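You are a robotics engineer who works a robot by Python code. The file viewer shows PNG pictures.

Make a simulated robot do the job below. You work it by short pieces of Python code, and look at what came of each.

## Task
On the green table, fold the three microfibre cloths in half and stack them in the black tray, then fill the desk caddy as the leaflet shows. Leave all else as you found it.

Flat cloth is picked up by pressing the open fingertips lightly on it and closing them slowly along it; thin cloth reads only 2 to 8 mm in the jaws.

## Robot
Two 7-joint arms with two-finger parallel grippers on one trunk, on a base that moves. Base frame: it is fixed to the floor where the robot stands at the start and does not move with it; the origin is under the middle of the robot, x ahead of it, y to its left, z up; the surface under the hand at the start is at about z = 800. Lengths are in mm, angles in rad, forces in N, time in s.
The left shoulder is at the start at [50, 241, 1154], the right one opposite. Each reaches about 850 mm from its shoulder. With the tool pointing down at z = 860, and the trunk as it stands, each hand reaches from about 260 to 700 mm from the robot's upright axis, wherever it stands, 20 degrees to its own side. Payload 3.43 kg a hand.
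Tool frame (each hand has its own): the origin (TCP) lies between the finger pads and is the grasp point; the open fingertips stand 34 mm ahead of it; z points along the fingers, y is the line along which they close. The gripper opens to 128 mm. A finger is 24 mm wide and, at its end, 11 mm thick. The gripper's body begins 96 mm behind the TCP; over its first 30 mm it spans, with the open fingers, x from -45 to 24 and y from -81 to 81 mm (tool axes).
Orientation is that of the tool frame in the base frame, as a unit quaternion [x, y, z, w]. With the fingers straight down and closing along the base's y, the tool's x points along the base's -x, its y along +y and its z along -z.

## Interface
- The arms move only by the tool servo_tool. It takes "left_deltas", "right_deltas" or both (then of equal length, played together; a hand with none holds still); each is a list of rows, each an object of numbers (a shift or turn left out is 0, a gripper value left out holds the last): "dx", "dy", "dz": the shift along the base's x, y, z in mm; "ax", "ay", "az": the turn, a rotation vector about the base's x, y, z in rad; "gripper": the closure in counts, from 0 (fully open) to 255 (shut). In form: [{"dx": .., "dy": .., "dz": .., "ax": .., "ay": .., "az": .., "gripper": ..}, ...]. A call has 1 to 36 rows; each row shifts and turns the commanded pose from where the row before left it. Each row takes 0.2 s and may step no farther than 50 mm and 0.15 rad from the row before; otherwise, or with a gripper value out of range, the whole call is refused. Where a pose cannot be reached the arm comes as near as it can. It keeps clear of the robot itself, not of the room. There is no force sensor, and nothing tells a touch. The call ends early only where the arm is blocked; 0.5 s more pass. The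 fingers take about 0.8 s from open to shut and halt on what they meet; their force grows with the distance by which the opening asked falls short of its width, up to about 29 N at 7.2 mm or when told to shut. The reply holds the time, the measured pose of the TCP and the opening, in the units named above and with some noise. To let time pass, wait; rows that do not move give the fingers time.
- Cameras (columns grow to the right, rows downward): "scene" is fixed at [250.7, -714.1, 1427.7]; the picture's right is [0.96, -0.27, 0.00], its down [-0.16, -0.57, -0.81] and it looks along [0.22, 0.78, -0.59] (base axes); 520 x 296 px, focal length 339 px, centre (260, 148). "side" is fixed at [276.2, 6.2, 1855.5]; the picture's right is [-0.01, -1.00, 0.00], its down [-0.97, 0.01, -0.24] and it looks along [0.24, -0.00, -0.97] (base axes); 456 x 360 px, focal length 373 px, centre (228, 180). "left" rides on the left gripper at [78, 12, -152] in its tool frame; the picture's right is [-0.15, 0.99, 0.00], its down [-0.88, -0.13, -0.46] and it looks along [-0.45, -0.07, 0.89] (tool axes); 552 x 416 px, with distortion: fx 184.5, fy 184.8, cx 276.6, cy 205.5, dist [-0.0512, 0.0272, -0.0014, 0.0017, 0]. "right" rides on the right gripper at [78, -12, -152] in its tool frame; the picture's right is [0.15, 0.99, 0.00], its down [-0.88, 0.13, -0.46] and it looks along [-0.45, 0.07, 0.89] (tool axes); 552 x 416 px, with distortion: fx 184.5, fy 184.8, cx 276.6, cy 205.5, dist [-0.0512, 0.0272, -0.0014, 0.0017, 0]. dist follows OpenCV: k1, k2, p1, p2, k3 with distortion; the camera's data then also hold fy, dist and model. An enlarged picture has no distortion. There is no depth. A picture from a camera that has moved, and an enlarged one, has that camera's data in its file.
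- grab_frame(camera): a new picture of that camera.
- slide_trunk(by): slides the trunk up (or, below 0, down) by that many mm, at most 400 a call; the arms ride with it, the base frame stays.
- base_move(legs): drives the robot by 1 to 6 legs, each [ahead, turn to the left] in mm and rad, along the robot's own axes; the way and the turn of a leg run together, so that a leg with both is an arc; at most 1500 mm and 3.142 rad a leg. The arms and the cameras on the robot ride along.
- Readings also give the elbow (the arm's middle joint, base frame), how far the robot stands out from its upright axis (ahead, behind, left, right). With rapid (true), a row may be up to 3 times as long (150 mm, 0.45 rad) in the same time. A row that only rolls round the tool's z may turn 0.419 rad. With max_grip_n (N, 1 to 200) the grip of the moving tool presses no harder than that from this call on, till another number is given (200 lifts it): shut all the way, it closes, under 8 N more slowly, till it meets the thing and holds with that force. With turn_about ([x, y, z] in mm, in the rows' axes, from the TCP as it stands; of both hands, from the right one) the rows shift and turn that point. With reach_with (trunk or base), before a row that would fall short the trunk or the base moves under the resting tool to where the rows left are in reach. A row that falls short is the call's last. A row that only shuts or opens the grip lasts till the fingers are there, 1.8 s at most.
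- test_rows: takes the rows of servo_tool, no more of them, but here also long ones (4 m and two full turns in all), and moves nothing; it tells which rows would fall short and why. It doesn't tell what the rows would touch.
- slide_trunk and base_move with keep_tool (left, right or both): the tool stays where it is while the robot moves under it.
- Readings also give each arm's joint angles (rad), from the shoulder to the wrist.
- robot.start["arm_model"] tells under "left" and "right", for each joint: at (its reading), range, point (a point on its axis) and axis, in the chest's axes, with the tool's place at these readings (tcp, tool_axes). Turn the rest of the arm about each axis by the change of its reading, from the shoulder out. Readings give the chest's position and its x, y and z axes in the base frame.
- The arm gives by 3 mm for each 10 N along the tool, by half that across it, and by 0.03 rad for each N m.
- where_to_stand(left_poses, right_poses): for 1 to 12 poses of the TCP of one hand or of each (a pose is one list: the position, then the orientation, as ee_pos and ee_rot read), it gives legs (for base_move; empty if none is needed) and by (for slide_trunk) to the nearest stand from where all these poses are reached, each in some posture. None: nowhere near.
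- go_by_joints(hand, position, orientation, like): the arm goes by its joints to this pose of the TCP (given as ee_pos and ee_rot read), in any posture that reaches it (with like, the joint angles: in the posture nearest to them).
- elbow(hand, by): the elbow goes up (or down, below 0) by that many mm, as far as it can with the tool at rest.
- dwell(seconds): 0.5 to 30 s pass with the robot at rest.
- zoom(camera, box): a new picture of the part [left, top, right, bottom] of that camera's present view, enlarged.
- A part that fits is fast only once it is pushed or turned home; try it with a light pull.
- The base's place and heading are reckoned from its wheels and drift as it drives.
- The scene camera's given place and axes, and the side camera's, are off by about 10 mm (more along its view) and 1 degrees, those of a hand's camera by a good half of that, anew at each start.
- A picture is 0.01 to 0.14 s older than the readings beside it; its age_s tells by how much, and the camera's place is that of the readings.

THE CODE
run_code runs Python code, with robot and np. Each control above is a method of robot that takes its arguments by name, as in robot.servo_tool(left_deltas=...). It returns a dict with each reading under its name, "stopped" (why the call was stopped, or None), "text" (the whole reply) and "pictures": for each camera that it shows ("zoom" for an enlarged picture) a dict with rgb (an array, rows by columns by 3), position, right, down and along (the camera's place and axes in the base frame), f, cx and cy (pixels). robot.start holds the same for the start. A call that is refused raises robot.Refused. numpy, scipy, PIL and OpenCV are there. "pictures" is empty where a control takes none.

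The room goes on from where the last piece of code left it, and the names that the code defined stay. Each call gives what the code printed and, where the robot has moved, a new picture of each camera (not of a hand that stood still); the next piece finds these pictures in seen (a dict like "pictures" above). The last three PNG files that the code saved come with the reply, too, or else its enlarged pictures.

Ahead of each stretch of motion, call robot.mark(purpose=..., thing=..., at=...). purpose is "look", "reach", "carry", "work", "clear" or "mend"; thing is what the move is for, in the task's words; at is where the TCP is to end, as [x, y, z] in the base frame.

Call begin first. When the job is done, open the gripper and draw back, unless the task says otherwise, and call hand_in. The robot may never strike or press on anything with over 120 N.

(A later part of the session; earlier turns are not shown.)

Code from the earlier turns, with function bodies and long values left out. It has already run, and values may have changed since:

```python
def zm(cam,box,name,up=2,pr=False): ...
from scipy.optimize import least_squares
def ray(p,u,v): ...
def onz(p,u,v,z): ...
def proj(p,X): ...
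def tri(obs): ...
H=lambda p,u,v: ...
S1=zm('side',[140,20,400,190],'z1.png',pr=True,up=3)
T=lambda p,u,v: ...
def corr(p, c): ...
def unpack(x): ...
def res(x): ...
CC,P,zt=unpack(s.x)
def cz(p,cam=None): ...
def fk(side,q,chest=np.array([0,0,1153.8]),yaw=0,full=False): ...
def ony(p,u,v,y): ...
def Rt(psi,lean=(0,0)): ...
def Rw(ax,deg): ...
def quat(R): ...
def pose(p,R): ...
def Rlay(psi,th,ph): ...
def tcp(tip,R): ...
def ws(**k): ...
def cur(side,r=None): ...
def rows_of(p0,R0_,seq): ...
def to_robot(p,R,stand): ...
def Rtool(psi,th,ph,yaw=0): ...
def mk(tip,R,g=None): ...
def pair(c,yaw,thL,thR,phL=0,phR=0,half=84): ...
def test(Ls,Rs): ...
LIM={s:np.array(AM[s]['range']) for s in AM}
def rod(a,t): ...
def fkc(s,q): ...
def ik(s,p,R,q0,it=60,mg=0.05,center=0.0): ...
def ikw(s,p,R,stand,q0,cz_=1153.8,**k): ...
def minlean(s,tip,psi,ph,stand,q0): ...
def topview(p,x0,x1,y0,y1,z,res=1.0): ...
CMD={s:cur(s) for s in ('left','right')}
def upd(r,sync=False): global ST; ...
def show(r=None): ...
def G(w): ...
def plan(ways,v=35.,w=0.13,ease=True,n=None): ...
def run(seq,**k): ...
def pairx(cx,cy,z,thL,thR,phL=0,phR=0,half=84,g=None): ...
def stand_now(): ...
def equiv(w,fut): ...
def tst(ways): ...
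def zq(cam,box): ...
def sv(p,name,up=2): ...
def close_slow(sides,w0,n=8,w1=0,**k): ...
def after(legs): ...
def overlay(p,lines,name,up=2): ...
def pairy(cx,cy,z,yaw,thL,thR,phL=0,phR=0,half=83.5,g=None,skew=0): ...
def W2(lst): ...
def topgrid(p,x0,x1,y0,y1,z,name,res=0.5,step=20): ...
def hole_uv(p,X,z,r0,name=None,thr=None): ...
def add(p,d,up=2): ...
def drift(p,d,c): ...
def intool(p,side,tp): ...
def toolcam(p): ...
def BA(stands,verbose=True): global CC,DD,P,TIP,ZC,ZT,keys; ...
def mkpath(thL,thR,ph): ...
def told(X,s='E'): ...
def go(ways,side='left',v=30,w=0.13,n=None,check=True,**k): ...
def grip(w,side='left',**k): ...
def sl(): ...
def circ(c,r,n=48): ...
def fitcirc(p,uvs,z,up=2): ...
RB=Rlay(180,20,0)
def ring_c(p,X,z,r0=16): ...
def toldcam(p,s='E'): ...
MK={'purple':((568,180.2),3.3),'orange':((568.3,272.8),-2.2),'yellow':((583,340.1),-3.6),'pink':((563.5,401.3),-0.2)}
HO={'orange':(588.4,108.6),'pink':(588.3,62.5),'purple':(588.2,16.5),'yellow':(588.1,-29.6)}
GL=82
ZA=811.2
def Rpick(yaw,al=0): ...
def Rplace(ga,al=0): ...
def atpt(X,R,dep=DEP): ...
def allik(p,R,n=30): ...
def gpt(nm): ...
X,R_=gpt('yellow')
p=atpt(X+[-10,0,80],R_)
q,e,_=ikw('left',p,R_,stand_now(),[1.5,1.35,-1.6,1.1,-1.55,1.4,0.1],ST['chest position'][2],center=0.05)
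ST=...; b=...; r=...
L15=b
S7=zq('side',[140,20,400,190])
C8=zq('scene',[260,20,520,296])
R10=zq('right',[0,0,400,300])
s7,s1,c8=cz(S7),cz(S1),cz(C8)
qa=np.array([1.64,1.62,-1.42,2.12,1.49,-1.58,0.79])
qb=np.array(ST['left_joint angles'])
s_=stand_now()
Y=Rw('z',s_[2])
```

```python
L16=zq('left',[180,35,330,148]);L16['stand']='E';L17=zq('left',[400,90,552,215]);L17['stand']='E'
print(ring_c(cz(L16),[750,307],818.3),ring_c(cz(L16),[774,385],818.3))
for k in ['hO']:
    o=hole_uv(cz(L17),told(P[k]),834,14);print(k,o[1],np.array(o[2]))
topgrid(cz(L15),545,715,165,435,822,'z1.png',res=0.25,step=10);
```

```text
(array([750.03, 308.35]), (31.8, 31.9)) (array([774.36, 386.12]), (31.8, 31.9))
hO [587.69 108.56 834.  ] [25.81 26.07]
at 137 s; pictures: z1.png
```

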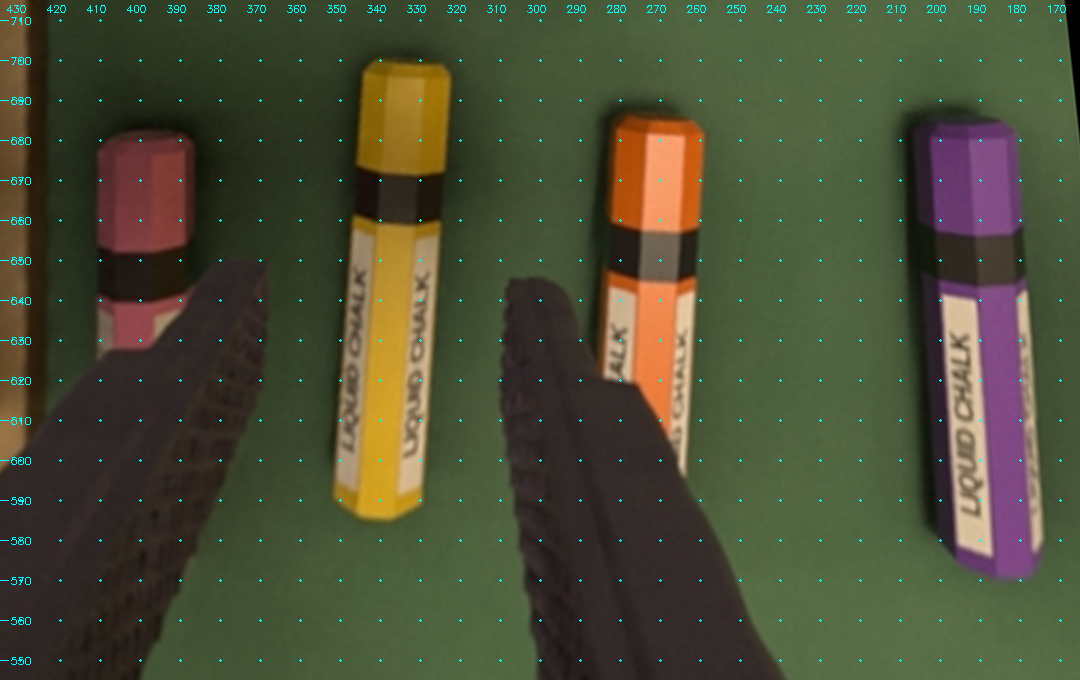

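```python
DEP=9.3;GA=-30;ZF=807.7
MK['yellow']=((583.8,340.3),-3.6);MK['orange']=((569,272.8),-2.2);MK['purple']=((569,180.3),3.3);MK['pink']=((564.3,401.3),-0.2)
def atpt(X,R,dep=None): return np.array(X,float)-(34-DEP)*R[:,2]
def fkw(q):
    s_=stand_now();Y=Rw('z',s_[2]);x,Q,Ps,_=fkc('left',q);o=np.array([s_[0],s_[1],ST['chest position'][2]]);return Y@x+o,Y@Q,Ps@Y.T+o
def ikl(p,R,q0,center=0.05):
    q,e,_=ikw('left',p,R,stand_now(),q0,ST['chest position'][2],center=center);assert e<0.5,e;return q
def boxpts(x,y,z,n=3):
    return np.array(np.meshgrid(np.linspace(*x,n),np.linspace(*y,2*n),np.linspace(*z,2*n))).reshape(3,-1).T
def handpts(w,marker=False):
    o=[boxpts((-12,12),(w/2,w/2+11),(0,34)),boxpts((-12,12),(-w/2-11,-w/2),(0,34)),boxpts((-13,13),(w/2,w/2+21),(-96,0)),boxpts((-13,13),(-w/2-21,-w/2),(-96,0)),boxpts((-45,24),(-81,81),(-140,-96)),boxpts((-65,45),(-45,45),(-190,-126)),boxpts((55,103),(-12,36),(-178,-128)),boxpts((-60,60),(-60,60),(-290,-190))]
    if marker:o.append(boxpts((-GL,114-GL),(-11,11),(34-DEP-11,34-DEP+11),4))
    return np.vstack(o)
CYL={'bottle':(638.4,93.3,18,904),'peg':(615.2,-96.5,11,868)}
def dbox(X,lo,hi): return np.linalg.norm(np.maximum(np.maximum(lo-X,X-hi),0),axis=1).min()
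def clear(p,R,w,marker=False,skip=()):
    X=p+handpts(w,marker)@R.T;d={}
    for k,(x,y,r,z) in CYL.items(): d[k]=np.hypot(np.maximum(np.hypot(X[:,0]-x,X[:,1]-y)-r,0),np.maximum(X[:,2]-z,0)).min()
    d['eraser']=dbox(X,np.array([628,-14,800]),np.array([655,47,860]));d['block']=dbox(X,np.array([563,-57,800]),np.array([668,134,834]))
    d['box']=dbox(X,np.array([600,450,800]),np.array([830,900,897]));d['lid']=dbox(X,np.array([815,450,890]),np.array([905,900,1120]))
    d['table']=X[:,2].min()-800;d['wall']=903-X[:,0].max()
    s=np.clip((X[:,0]-715)*0.5+(X[:,2]-800)*0.866,0,300);Q=np.stack([715+0.5*s,np.clip(X[:,1],-263,160),800+0.866*s],1);d['leaflet']=np.linalg.norm(X-Q,axis=1).min()
    return {k:v for k,v in d.items() if k not in skip}
def chk(seq,w,marker=False,skip=()):
    m={}
    for p,R,_ in seq:
        for k,v in clear(p,R,w,marker,skip).items(): m[k]=min(m.get(k,1e9),v)
    return {k:int(v) for k,v in m.items() if v<60}
def Xplace(nm,zb): return np.array([*HO[nm],zb+GL])
def turnpath(qa,qb,n=6,lift=0):
    o=[]
    for t in np.linspace(0,1,n+1)[1:]:
        x,Q,_=fkw(qa+t*(qb-qa));o.append((x+[0,0,lift*np.sin(np.pi*t)],Q,None))
    return o
RP=Rplace(GA)
def carry_ways(nm,qnow):
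    X,R_=gpt(nm);up=(atpt(X+[-25,-10,75],R_),R_,None)
    pre=(atpt(Xplace(nm,880)-55*RP[:,2],RP),RP,None)
    qa=ikl(up[0],R_,qnow,0);qb=ikl(pre[0],RP,[0.7,1.5,-1.6,2.15,-1.55,-1.1,-0.5])
    tp=turnpath(qa,qb);tp[-1]=pre
    return [(atpt(X+[-2,0,35],R_),R_,None),up]+tp+[(atpt(Xplace(nm,862)-6*RP[:,2],RP),RP,None),(atpt(Xplace(nm,843),RP),RP,None)],qa,qb
X,R_=gpt('yellow')
wy,qa,qb=carry_ways('yellow',ST['left_joint angles']);print(qa,qb)
for p,R,_ in wy:print((p+(34-DEP)*R[:,2]).round(),R[:,2].round(2),chk([(p,R,None)],22,True))
r=tst({'left':[(atpt(X,R_),R_,None)]+wy+[(atpt(Xplace('yellow',ZF),RP),RP,None),(atpt(Xplace('yellow',ZF)-45*RP[:,2],RP),RP,None)]})
```

```text
Traceback (most recent call last):
  File "code81", line 44, in <module>
    wy,qa,qb=carry_ways('yellow',ST['left_joint angles']);print(qa,qb)
             ~~~~~~~~~~^^^^^^^^^^^^^^^^^^^^^^^^^^^^^^^^^^
  File "code81", line 40, in carry_ways
    qa=ikl(up[0],R_,qnow,0);qb=ikl(pre[0],RP,[0.7,1.5,-1.6,2.15,-1.55,-1.1,-0.5])
                               ~~~^^^^^^^^^^^^^^^^^^^^^^^^^^^^^^^^^^^^^^^^^^^^^^^
  File "code81", line 8, in ikl
    q,e,_=ikw('left',p,R,stand_now(),q0,ST['chest position'][2],center=center);assert e<0.5,e;return q
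                                                                                      ^^^^^
AssertionError: 6.971227537455174
at 137 s; pictures: none, as the robot has not moved
```

```python
GA=-42;RP=Rplace(GA)
def carry_ways(nm,qnow):
    X,R_=gpt(nm);up=(atpt(X+[-25,-10,75],R_),R_,None)
    pre=(atpt(Xplace(nm,875)-35*RP[:,2],RP),RP,None)
    qa=ikl(up[0],R_,qnow,0);qb=ikl(pre[0],RP,[0.8,1.55,-1.6,2.15,-1.7,-1.1,-0.3])
    tp=turnpath(qa,qb);tp[-1]=pre
    return [(atpt(X+[-2,0,35],R_),R_,None),up]+tp+[(atpt(Xplace(nm,858)-5*RP[:,2],RP),RP,None),(atpt(Xplace(nm,843),RP),RP,None)],qa,qb
X,R_=gpt('yellow')
wy,qa,qb=carry_ways('yellow',ST['left_joint angles']);print(qa,qb)
for p,R,_ in wy:print((p+(34-DEP)*R[:,2]).round(),R[:,2].round(2),chk([(p,R,None)],22,True))
print(chk([(atpt(Xplace('yellow',ZF),RP),RP,None)],34))
r=tst({'left':[(atpt(X,R_),R_,None)]+wy+[(atpt(Xplace('yellow',ZF),RP),RP,None),(atpt(Xplace('yellow',ZF)-45*RP[:,2],RP),RP,None)]})
```

```text
[ 1.53  1.46 -1.54  1.24 -1.57  1.56  0.02] [ 0.69  1.73 -1.67  2.31 -1.67 -0.85 -0.42]
[664. 335. 846.] [ 0.  0. -1.] {'table': 35}
[641. 325. 886.] [ 0.  0. -1.] {}
[683. 286. 841.] [ 0.24 -0.02 -0.97] {'table': 10}
[701. 223. 814.] [ 0.44 -0.15 -0.89] {'bottle': 52, 'table': -34, 'leaflet': 37}
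[691. 146. 810.] [ 0.57 -0.34 -0.74] {'bottle': 21, 'block': 0, 'table': -53, 'leaflet': 5}
[657.  72. 833.] [ 0.65 -0.53 -0.54] {'bottle': 0, 'eraser': 0, 'block': 0, 'table': -42, 'leaflet': 45}
[610.  16. 884.] [ 0.7  -0.66 -0.28] {'bottle': 24, 'eraser': 9, 'block': 0, 'table': 2}
[562.  -6. 957.] [ 0.74 -0.67 -0.  ] {'eraser': 52, 'block': 41}
[584. -26. 940.] [ 0.74 -0.67 -0.  ] {'peg': 51, 'eraser': 30, 'block': 24, 'table': 58}
[588. -30. 925.] [ 0.74 -0.67 -0.  ] {'peg': 46, 'eraser': 28, 'block': 9, 'table': 43}
{'peg': 45, 'eraser': 22, 'block': 14, 'table': 24}
every row is in reach
at 137 s; pictures: scene, side
```

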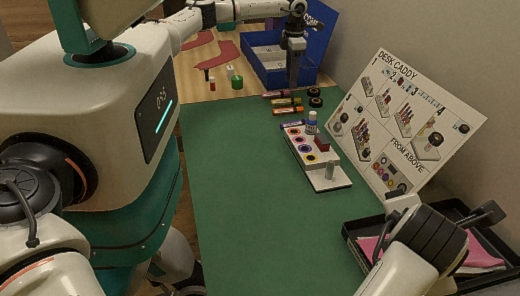

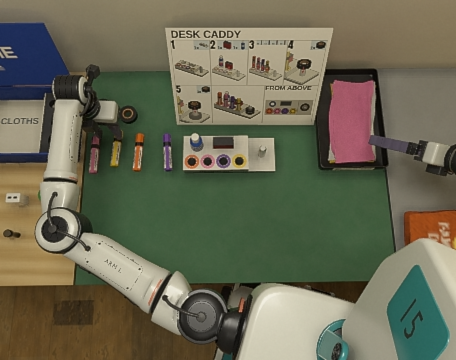

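```python
def turnpath2(qa,qb,Xs):
    """wrist joints go straight from qa to qb while the grip point follows Xs"""
    o=[];qs=[];n=len(Xs)
    for i,Xt in enumerate(Xs):
        t=(i+1)/(n+1);ql=qa+t*(qb-qa)
        def f(z):
            x,Q,_=fkw(np.r_[z,ql[4:]]);return np.r_[(x+(34-DEP)*Q[:,2]-Xt),(z-ql[:4])*[3,3,10,3]]
        z=least_squares(f,ql[:4],bounds=(LIM['left'][:4,0]+.1,LIM['left'][:4,1]-.1)).x;q=np.r_[z,ql[4:]];x,Q,_=fkw(q);o.append((x,Q,None));qs.append(q)
    return o,qs
def bez(a,b,c,n): return [(1-t)**2*np.array(a)+2*t*(1-t)*np.array(b)+t*t*np.array(c) for t in np.linspace(0,1,n+2)[1:-1]]
QP=[0.8,1.55,-1.6,2.15,-1.7,-1.1,-0.3]
def turn_ways(nm,hole,zpre=878,back=35):
    X,R_=gpt(nm);Xu=X+[-20,-5,70];Xp=Xplace(hole,zpre)-back*RP[:,2]
    up=(atpt(Xu,R_),R_,None);pre=(atpt(Xp,RP),RP,None)
    qa=ikl(up[0],R_,[1.55,1.45,-1.55,1.3,-1.57,1.55,0.1],0);qb=ikl(pre[0],RP,QP)
    mid=np.array([min(Xu[0],Xp[0])+5,(Xu[1]+Xp[1])/2+40,985])
    tp,qs=turnpath2(qa,qb,bez(Xu,mid,Xp,6))
    return up,tp,pre,qs
up,tp,pre,qs=turn_ways('yellow','yellow')
for (p,R,_),q in zip(tp,qs):print((p+(34-DEP)*R[:,2]).round(),R[:,2].round(2),R[:,0].round(2),q,chk([(p,R,None)],22,True))
X,R_=gpt('yellow')
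wy=[(atpt(X+[-2,0,35],R_),R_,None),up]+tp+[pre,(atpt(Xplace('yellow',858)-5*RP[:,2],RP),RP,None),(atpt(Xplace('yellow',843),RP),RP,None)]
r=tst({'left':[(atpt(X,R_),R_,None)]+wy+[(atpt(Xplace('yellow',ZF),RP),RP,None)]})
```

```text
[625. 292. 908.] [ 0.35 -0.07 -0.93] [ 0.89 -0.29  0.35] [ 1.55  1.81 -1.56  1.75 -1.58  1.21 -0.06] {}
[607. 250. 930.] [ 0.57 -0.16 -0.81] [ 0.72 -0.38  0.58] [ 1.49  2.04 -1.56  2.05 -1.6   0.86 -0.12] {}
[592. 206. 946.] [ 0.7  -0.25 -0.67] [ 0.54 -0.42  0.73] [ 1.36  2.18 -1.57  2.23 -1.61  0.52 -0.18] {}
[580. 158. 958.] [ 0.76 -0.36 -0.54] [ 0.38 -0.42  0.82] [ 1.2   2.23 -1.6   2.35 -1.62  0.18 -0.24] {}
[571. 106. 964.] [ 0.78 -0.48 -0.4 ] [ 0.23 -0.37  0.9 ] [ 1.02  2.18 -1.63  2.4  -1.64 -0.16 -0.3 ] {'bottle': 55, 'block': 50}
[565.  52. 965.] [ 0.77 -0.6  -0.23] [ 0.11 -0.24  0.97] [ 0.85  2.02 -1.65  2.4  -1.65 -0.5  -0.36] {'bottle': 51, 'block': 47}
every row is in reach
at 137 s; pictures: scene, side
```

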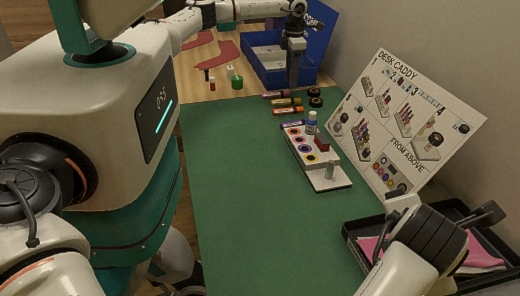

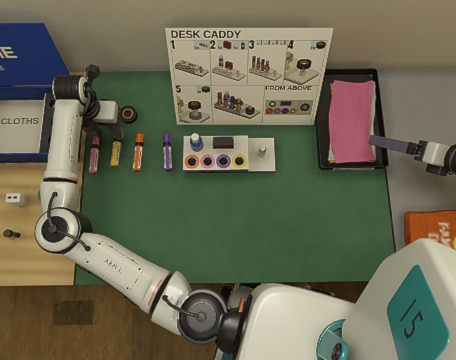

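```python
robot.mark(purpose='reach',thing='yellow marker',at=atpt(X,R_).tolist())
go([(atpt(X+[-1,0,30],R_),R_,G(40)),(atpt(X+[0,0.3,0.2],R_),R_,G(40))],v=22);sl()
grip(0,max_grip_n=24);sl();gM=cur('left')
if 18<ST['left_width']<25:
    robot.mark(purpose='carry',thing='yellow marker',at=atpt(Xplace('yellow',ZF),RP).tolist())
    seq=plan({'left':wy},v=30,w=0.11);print(len(seq['left']),chk(seq['left'],22,True))
    r=run(seq);sl()
    a=zm('scene',[275,105,345,175],'z2.png');b=zm('left',[190,140,370,275],'z1.png');c=zm('side',[195,120,275,183],'z3.png')
```

```text
t 138.7 tip [665.73 334.97 801.1 ] err [ 0.16 -0.55 -1.  ] rot [ 0.12  0.11 -0.07] w 39.6 q [ 1.36  1.33 -1.58  1.02 -1.5   1.36 -0.08] elb [373.0, 310.0, 1132.0]
t 139.8 tip [665.83 335.27 801.9 ] err [ 0.26 -0.25 -0.2 ] rot [ 0.12  0.11 -0.07] w 21.2 q [ 1.36  1.33 -1.58  1.02 -1.5   1.37 -0.08] elb [373.0, 310.0, 1132.0]
23 {'bottle': 48, 'peg': 46, 'eraser': 28, 'block': 9, 'box': 56, 'table': 12}
t 146.2 tip [594.93 -35.89 924.12] err [-0.04 -0.03 -0.7 ] rot [ 0.12  0.3  -0.1 ] w 21.2 q [ 0.83  1.56 -1.78  2.2  -1.59 -0.83 -0.49] elb [304.0, 345.0, 1131.0]
at 146 s; pictures: scene, left, side, z2.png, z1.png, z3.png
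```

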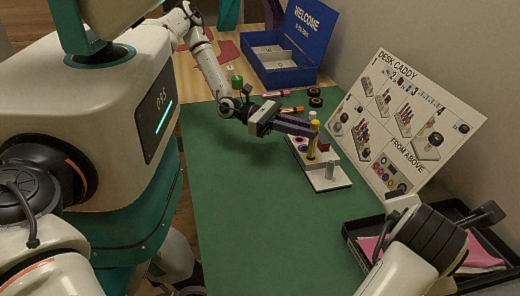

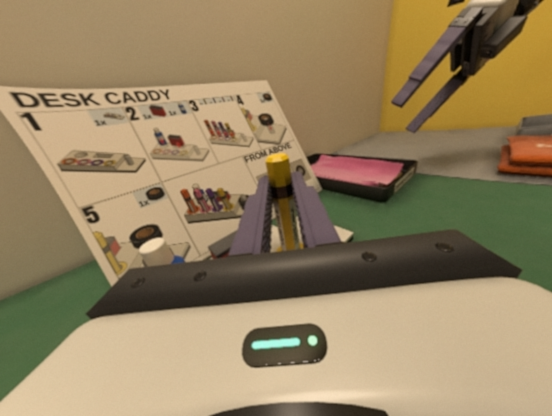

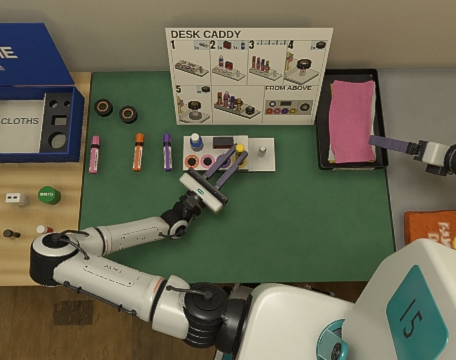

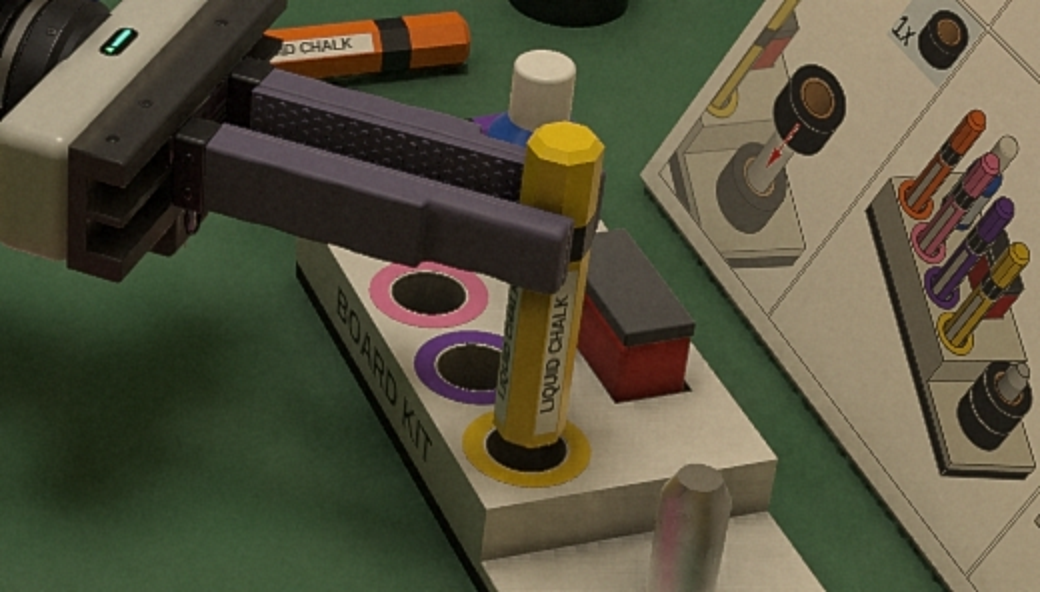

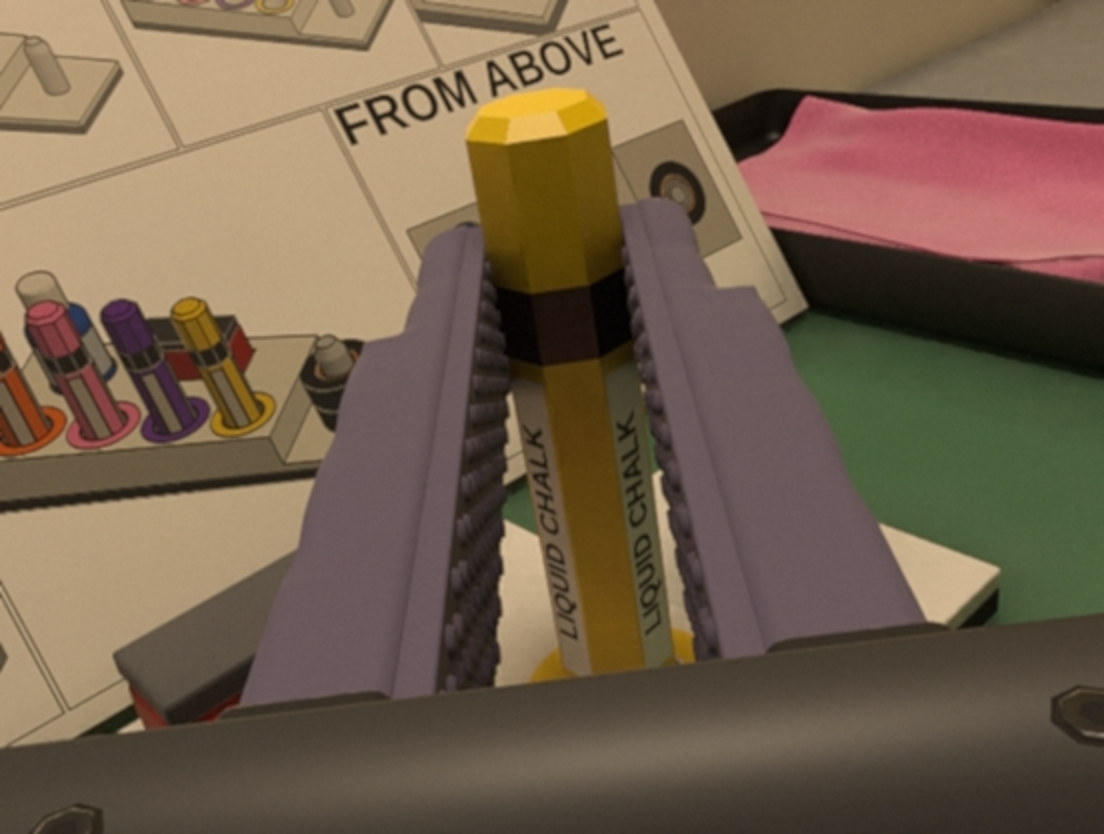

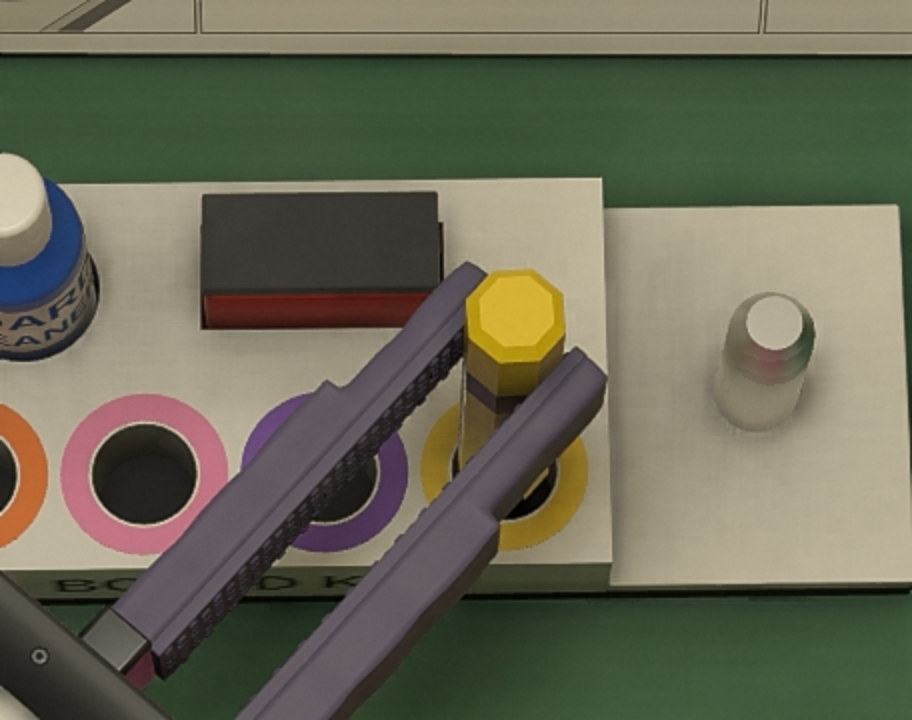

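```python
def mcheck(hk,zb,a,c):
    X=P[hk];ls=[circ([X[0],X[1],834],13),circ([X[0],X[1],zb+2],11.9),circ([X[0],X[1],zb+112],11.9)]
    overlay(cz(a,'scene'),ls,'z1.png');overlay(cz(c,'side'),ls,'z2.png')
print(tri([H(cz(a,'scene'),566,142),H(cz(c,'side'),516.5,314)]),P['hY'])
mcheck('hY',842.3,a,c)
```

```text
(array([589.43, -25.96, 953.83]), [np.float64(0.12390247633833851), np.float64(0.12390247633815532)]) [588.6  -26.81 834.03]
at 146 s; pictures: z1.png, z2.png
```

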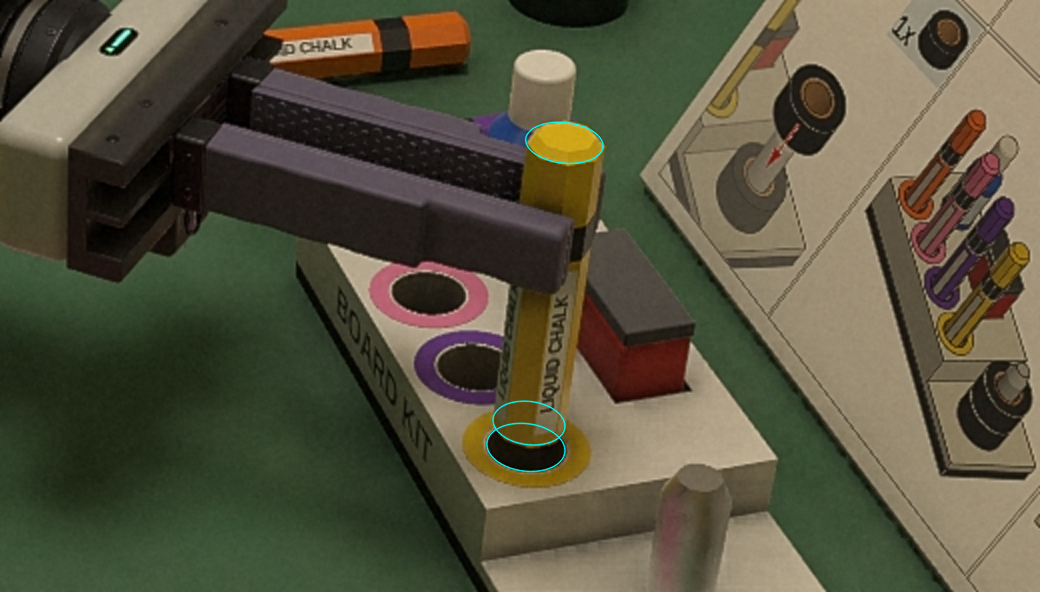

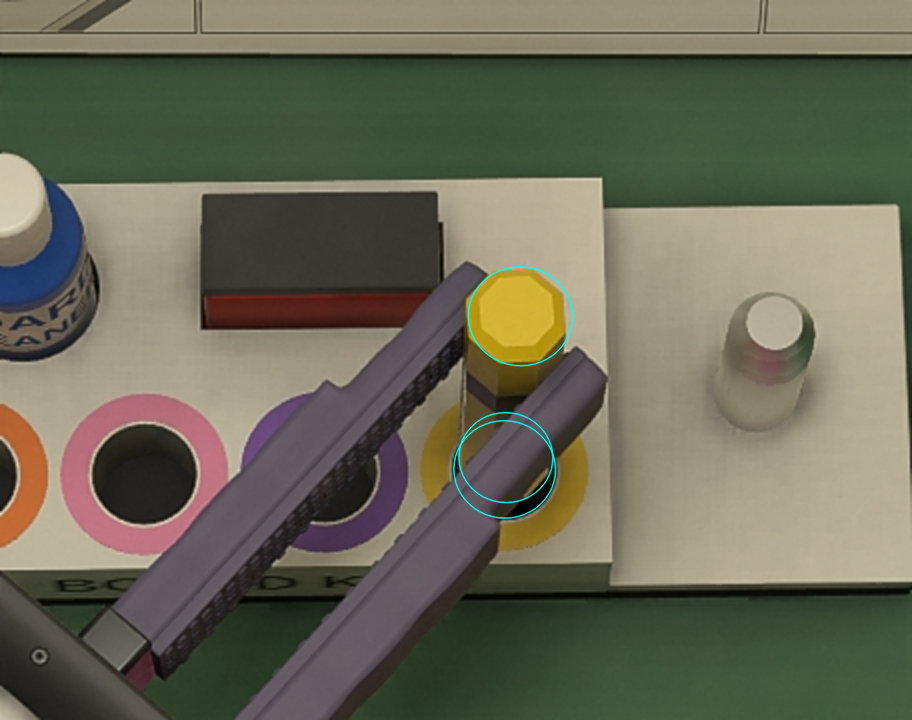

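```python
DH=np.array([-0.4,-0.5,0])
robot.mark(purpose='carry',thing='yellow marker',at=atpt(Xplace('yellow',ZF),RP).tolist())
go([(atpt(Xplace('yellow',830)+DH,RP),RP,None),(atpt(Xplace('yellow',ZF-0.6)+DH,RP),RP,None)],v=8);sl()
a=zm('scene',[255,85,355,175],'z2.png');c=zm('side',[195,120,275,183],'z3.png')
```

```text
t 147.8 tip [593.93 -35.99 889.91] err [-0.64  0.37  0.9 ] rot [ 0.06  0.15 -0.1 ] w 21.2 q [ 0.78  1.47 -1.81  2.1  -1.63 -0.91 -0.48] elb [320.0, 337.0, 1110.0]
at 148 s; pictures: scene, left, side, z2.png, z3.png
```

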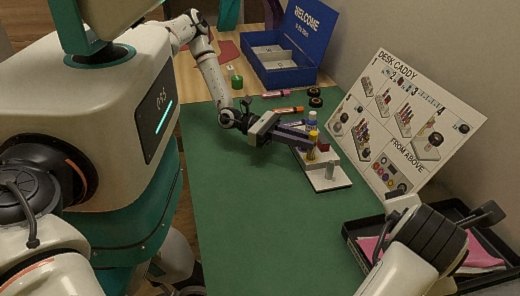

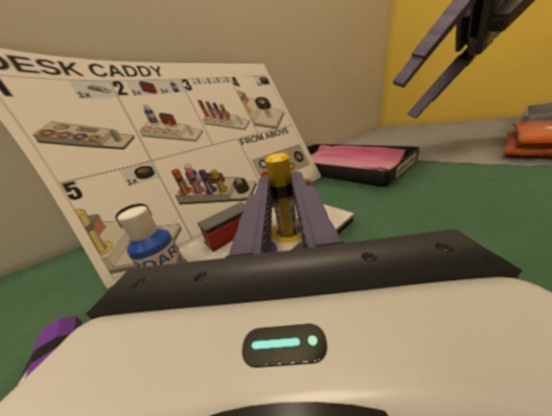

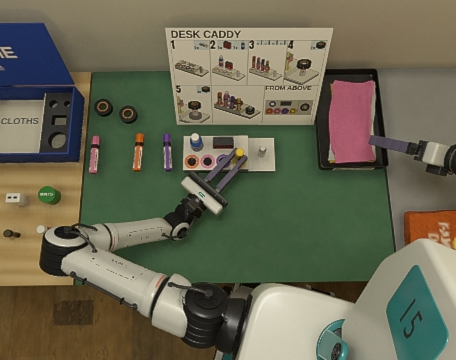

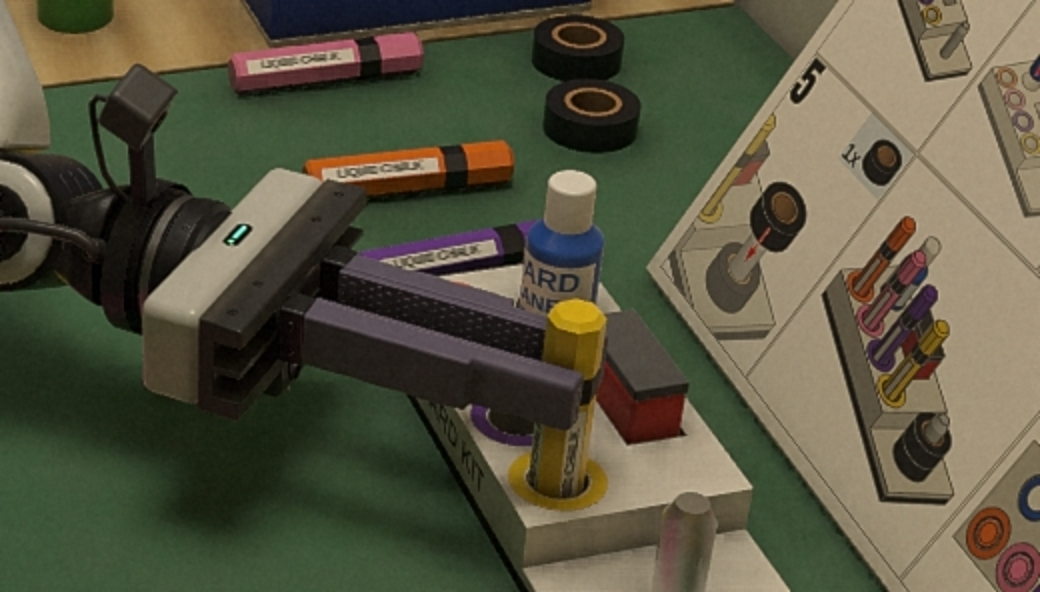

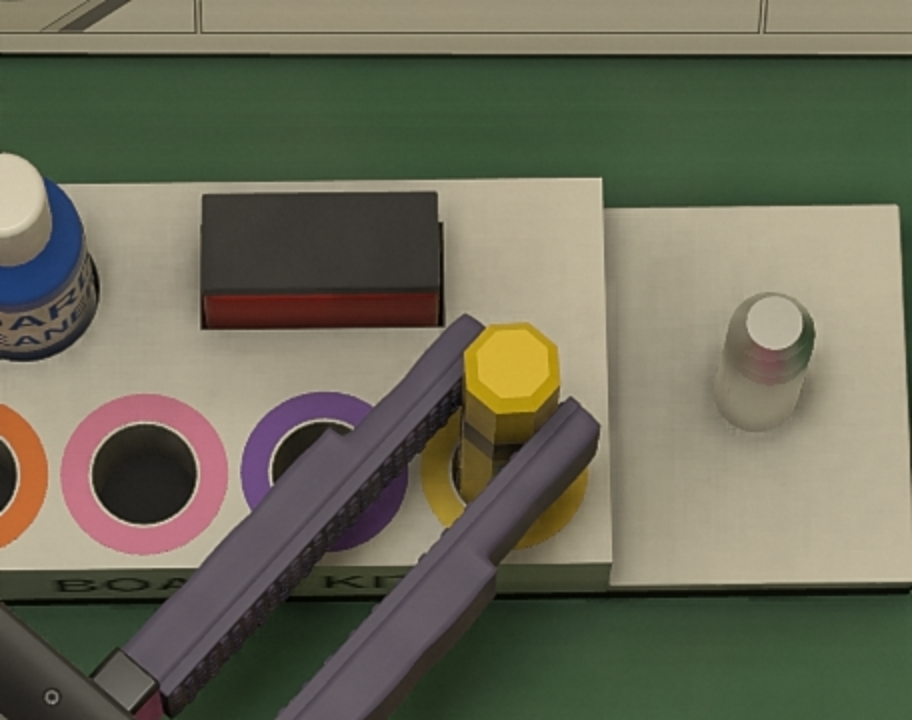

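```python
def back_ways(hole,nm,g=40):
    X,R_=gpt(nm);Xu=X+[-20,0,70];Xp=Xplace(hole,ZF+22)-38*RP[:,2]
    qa=np.array(ST['left_joint angles']);qa=ikl(atpt(Xp,RP),RP,qa,0);qb=ikl(atpt(Xu,R_),R_,[1.55,1.45,-1.55,1.3,-1.57,1.55,0.1],0)
    mid=np.array([min(Xu[0],Xp[0])-10,(Xu[1]+Xp[1])/2+40,945])
    tp,qs=turnpath2(qa,qb,bez(Xp,mid,Xu,6))
    tp=[(p,R,G(g)) for p,R,_ in tp]
    return [(atpt(Xplace(hole,ZF+3)-22*RP[:,2],RP),RP,None),(atpt(Xp,RP),RP,None)]+tp+[(atpt(Xu,R_),R_,None),(atpt(X+[-2,0,40],R_),R_,None)],qs
wy,qs=back_ways('yellow','purple')
seq=plan({'left':wy},v=30,w=0.12);print(len(seq['left']),chk(seq['left'],40));print(np.array(qs))
r=tst({'left':wy})
if 'every row' in r['text'] and min(chk(seq['left'],40).values())>8:
    robot.mark(purpose='clear',thing='yellow marker',at=wy[1][0].tolist())
    grip(34)
    robot.mark(purpose='reach',thing='purple marker',at=atpt(*gpt('purple')).tolist())
    r=run(seq);sl();CYL['m yellow']=(*HO['yellow'],13,922)
    b=zm('left',[200,100,360,270],'z1.png');a=zm('scene',[255,85,355,175],'z2.png')
    topgrid(cz(b,'left'),555,700,150,220,822,'z1.png',res=0.2,step=10);
```

```text
20 {'bottle': 25, 'peg': 57, 'eraser': 28, 'block': 20, 'table': 25}
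[[ 0.87  1.87 -1.8   2.31 -1.7  -0.58 -0.29]
 [ 1.03  2.03 -1.75  2.37 -1.68 -0.22 -0.14]
 [ 1.2   2.1  -1.7   2.36 -1.66  0.13  0.  ]
 [ 1.36  2.07 -1.65  2.3  -1.64  0.49  0.15]
 [ 1.49  1.94 -1.61  2.18 -1.62  0.84  0.29]
 [ 1.56  1.71 -1.58  1.97 -1.6   1.2   0.44]]
every row is in reach
t 153.1 tip [648.56 184.6  841.5 ] err [-0.16 -0.42 -0.4 ] rot [-0.01  0.23  0.25] w 40.1 q [-0.73  2.22  0.09  1.51 -0.93  0.95  0.37] elb [407.0, 246.0, 1278.0]
at 153 s; pictures: scene, left, side, z2.png, z1.png
```

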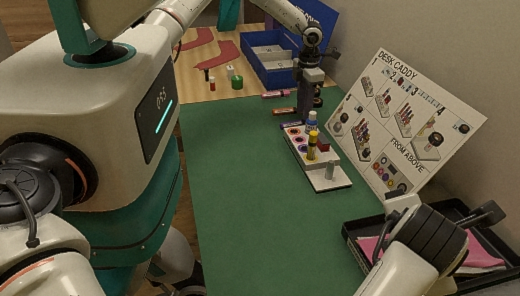

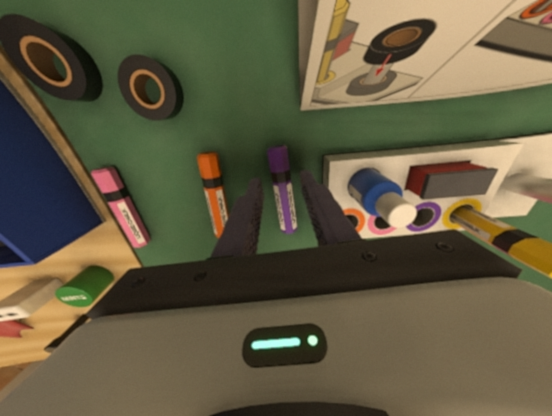

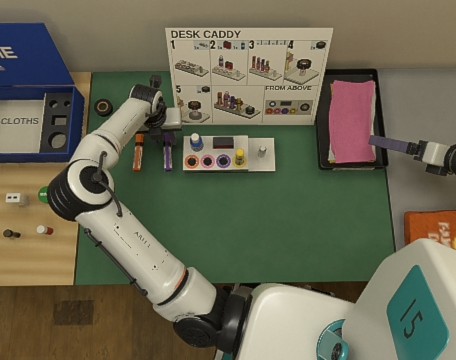

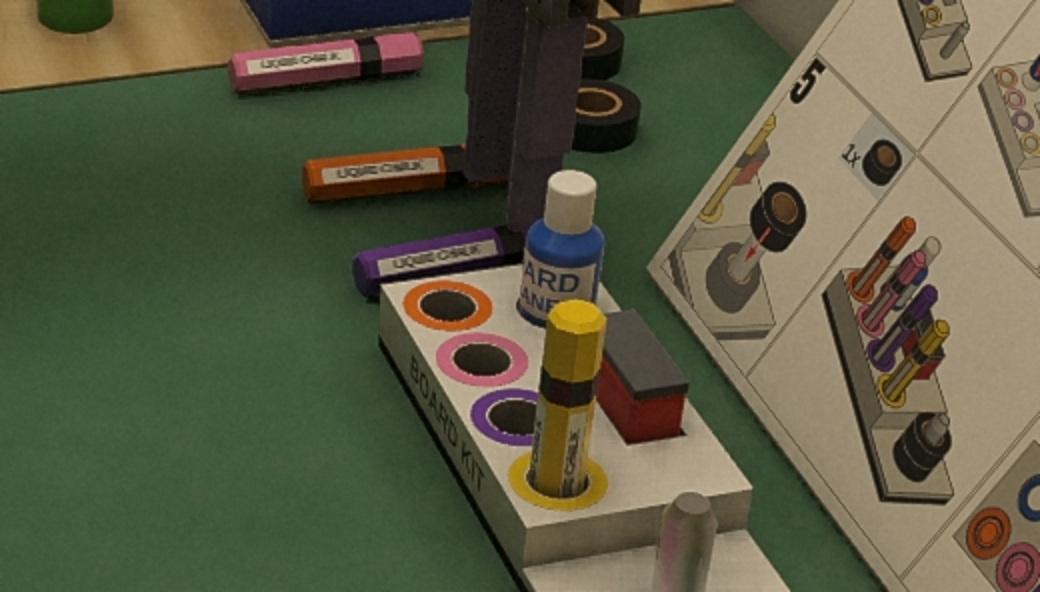

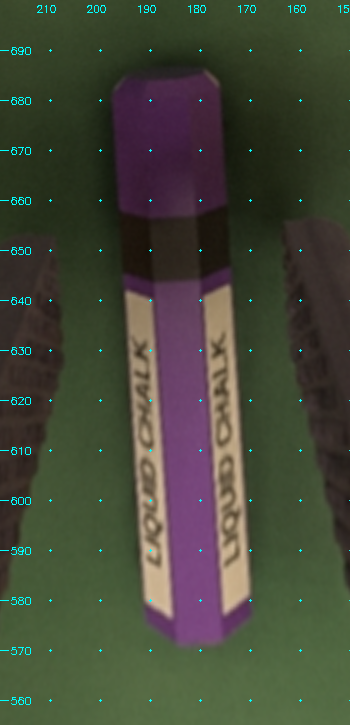

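```python
def marker_job(nm):
    X,R_=gpt(nm)
    up,tp,pre,qs=turn_ways(nm,nm)
    wy=[(atpt(X+[-2,0,35],R_),R_,None),up]+tp+[pre,(atpt(Xplace(nm,858)+DH-5*RP[:,2],RP),RP,None),(atpt(Xplace(nm,843)+DH,RP),RP,None)]
    r=tst({'left':[(atpt(X,R_),R_,None)]+wy+[(atpt(Xplace(nm,ZF),RP),RP,None)]})
    keep=CMD['left'];CMD['left']=(atpt(X,R_),R_);c1=chk(plan({'left':wy},v=30,w=0.11)['left'],22,True);CMD['left']=keep
    c2=chk([(atpt(Xplace(nm,ZF),RP),RP,None)],34);c3=chk([(atpt(X,R_),R_,None)],40,skip=('table',));print(c1,c2,c3)
    if 'every row' not in r['text'] or min(list(c1.values())+list(c2.values())+list(c3.values()))<5: raise RuntimeError('plan')
    robot.mark(purpose='reach',thing=nm+' marker',at=atpt(X,R_).tolist())
    go([(atpt(X+[0,0.3,0.3],R_),R_,G(40))],v=16);sl()
    grip(0,max_grip_n=24);sl()
    if not 18<ST['left_width']<25: raise RuntimeError('grip')
    robot.mark(purpose='carry',thing=nm+' marker',at=atpt(Xplace(nm,ZF),RP).tolist())
    r=run(plan({'left':wy},v=30,w=0.11));sl()
    a=zq('scene',[270,95,340,165]);c=zq('side',[180,120,260,183])
    mcheck({'yellow':'hY','purple':'hV','pink':'hP','orange':'hO'}[nm],cur('left')[0][2]-GL,a,c)
marker_job('purple')
```

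```text
every row is in reach
{'bottle': 35, 'm yellow': 11, 'eraser': 24, 'block': 9, 'table': 11, 'leaflet': 37} {'bottle': 35, 'm yellow': 9, 'eraser': 22, 'block': 27, 'table': 24} {'bottle': 27, 'block': 9, 'leaflet': 46}
t 154.3 tip [650.56 185.6  801.6 ] err [-0.16  0.28 -0.6 ] rot [-0.01  0.23  0.25] w 40.1 q [-0.87  2.22  0.13  1.48 -0.93  0.86  0.36] elb [422.0, 241.0, 1258.0]
t 155.5 tip [650.93 185.4  801.8 ] err [ 0.14  0.08 -0.4 ] rot [-0.    0.11  0.25] w 21.2 q [-0.87  2.22  0.13  1.48 -0.93  0.86  0.36] elb [422.0, 241.0, 1258.0]
t 160.6 tip [594.56  10.04 924.73] err [-0.14  0.27 -0.2 ] rot [-0.02  0.18 -0.02] w 21.2 q [ 0.58  1.66 -1.57  2.14 -1.75 -0.88 -0.28] elb [287.0, 352.0, 1156.0]
at 161 s; pictures: scene, left, side, z1.png, z2.png
```

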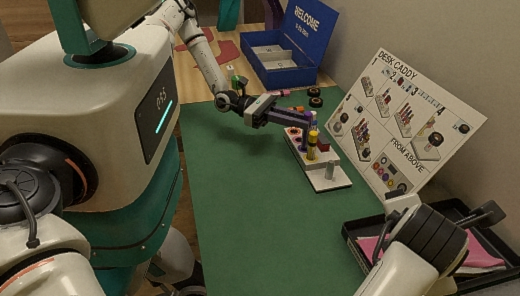

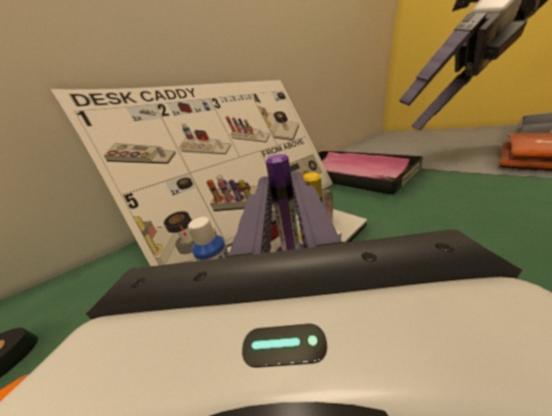

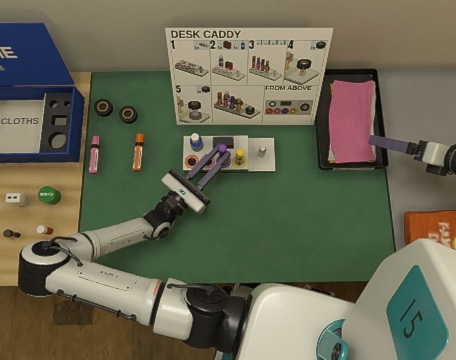

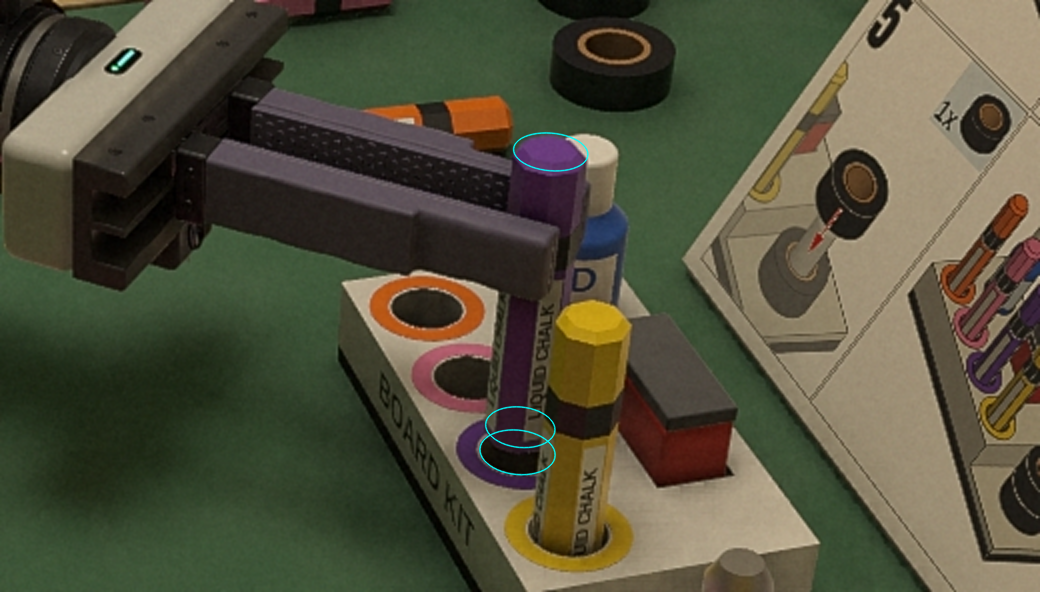

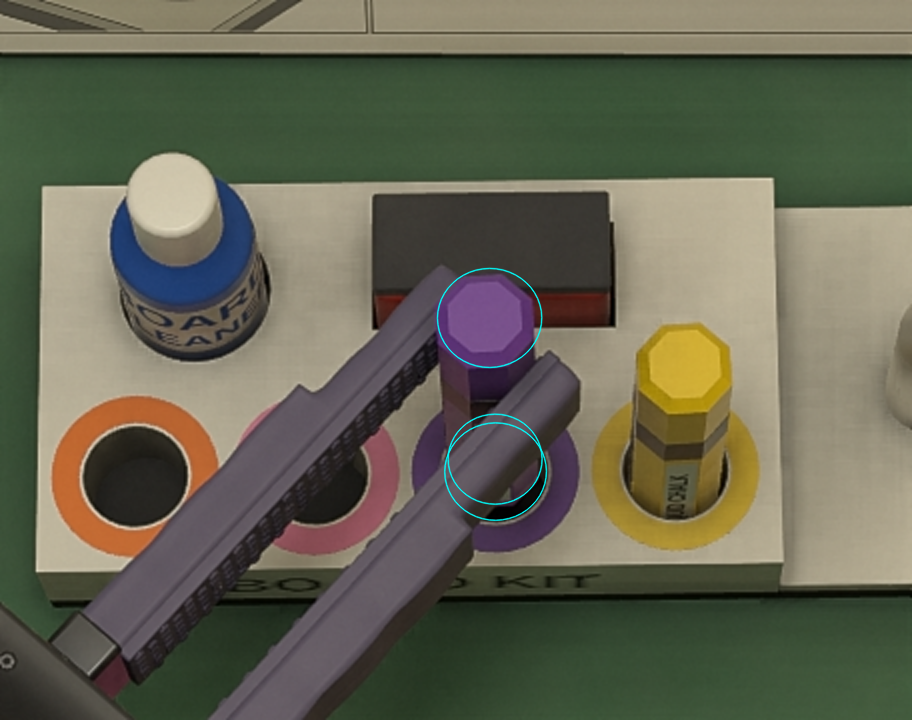

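```python
import inspect
sl()
print(MK); print(HO); print(CYL); print(DH)
```

```text
t 160.6 tip [594.56  10.04 924.73] err [-0.14  0.27 -0.2 ] rot [-0.02  0.18 -0.02] w 21.2 q [ 0.58  1.66 -1.57  2.14 -1.75 -0.88 -0.28] elb [287.0, 352.0, 1156.0]
{'purple': ((569, 180.3), 3.3), 'orange': ((569, 272.8), -2.2), 'yellow': ((583.8, 340.3), -3.6), 'pink': ((564.3, 401.3), -0.2)}
{'orange': (588.4, 108.6), 'pink': (588.3, 62.5), 'purple': (588.2, 16.5), 'yellow': (588.1, -29.6)}
{'bottle': (638.4, 93.3, 18, 904), 'peg': (615.2, -96.5, 11, 868), 'm yellow': (588.1, -29.6, 13, 922)}
[-0.4 -0.5  0. ]
at 161 s; pictures: none, as the robot has not moved
```

```python
nm='purple'
robot.mark(purpose='carry',thing=nm+' marker',at=atpt(Xplace(nm,ZF),RP).tolist())
go([(atpt(Xplace(nm,830)+DH,RP),RP,None),(atpt(Xplace(nm,ZF-0.6)+DH,RP),RP,None)],v=8); sl()
zm('scene',[250,85,360,175],'z1.png',1) if False else None
a=zq('scene',[270,95,340,165])
```

```text
t 162.2 tip [594.53   9.91 890.63] err [-0.14  0.17  1.5 ] rot [-0.15  0.06 -0.1 ] w 21.2 q [ 0.54  1.56 -1.6   2.04 -1.78 -0.94 -0.29] elb [301.0, 346.0, 1130.0]
at 162 s; pictures: scene, left, side, 341_zoom.png
```

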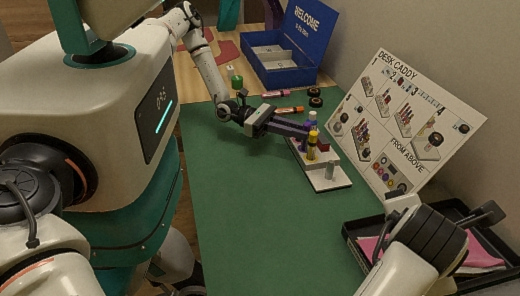

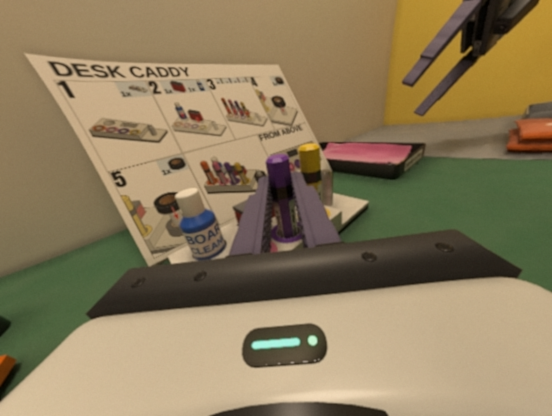

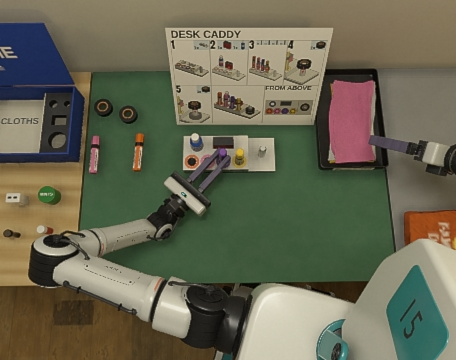

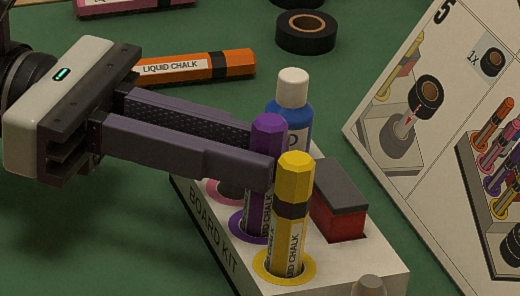

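```python
wy,qs=back_ways('purple','pink'); seq=plan({'left':wy},v=30,w=0.12); print(chk(seq['left'],40)); r=tst({'left':wy}); print(r['text'][:300])
assert 'every row' in r['text']
robot.mark(purpose='clear',thing='purple marker',at=wy[1][0].tolist())
grip(34)
robot.mark(purpose='reach',thing='pink marker',at=wy[-1][0].tolist())
run(seq); sl(); CYL['m purple']=(*HO['purple'],13,922)
```

```text
{'bottle': 35, 'm yellow': 21, 'eraser': 28, 'block': 39, 'box': 7, 'table': 25}
every row is in reach
every row is in reach
t 167.7 tip [644.1 400.9 841.6] err [ 0.   -0.11 -0.3 ] rot [ 0.    0.34 -0.14] w 40.1 q [-1.18  2.46 -0.85  0.9  -2.52 -1.13  2.21] elb [468.0, 187.0, 1227.0]
at 168 s; pictures: scene, left, side
```

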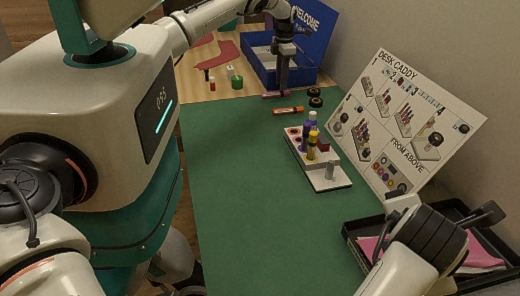

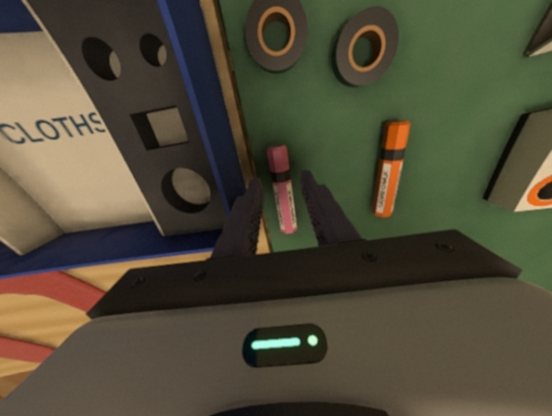

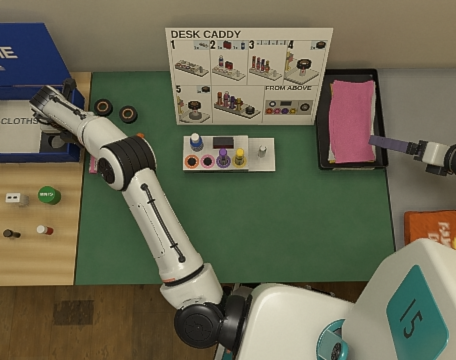

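```python
print(ZA)
p=zq('left',[200,100,360,270]); c=cz(p,'left') if 'cam' in inspect.signature(cz).parameters else cz(p)
topgrid(c,540,700,360,440,822,'z1.png',res=0.25,step=10)
pT=zq('left',[220,0,420,150]);cT=cz(pT,'left')
topgrid(cT,700,820,260,430,818.2,'z2.png',res=0.25,step=10)
for xy in ([750.3,308.3],[774.7,386.1]):
    try: print(ring_c(cT,xy,818.2))
    except Exception as e: print(e)
```

```text
811.2
(array([750.17, 308.52]), (31.8, 31.8))
(array([774.54, 386.12]), (31.8, 31.9))
at 168 s; pictures: z1.png, z2.png
```

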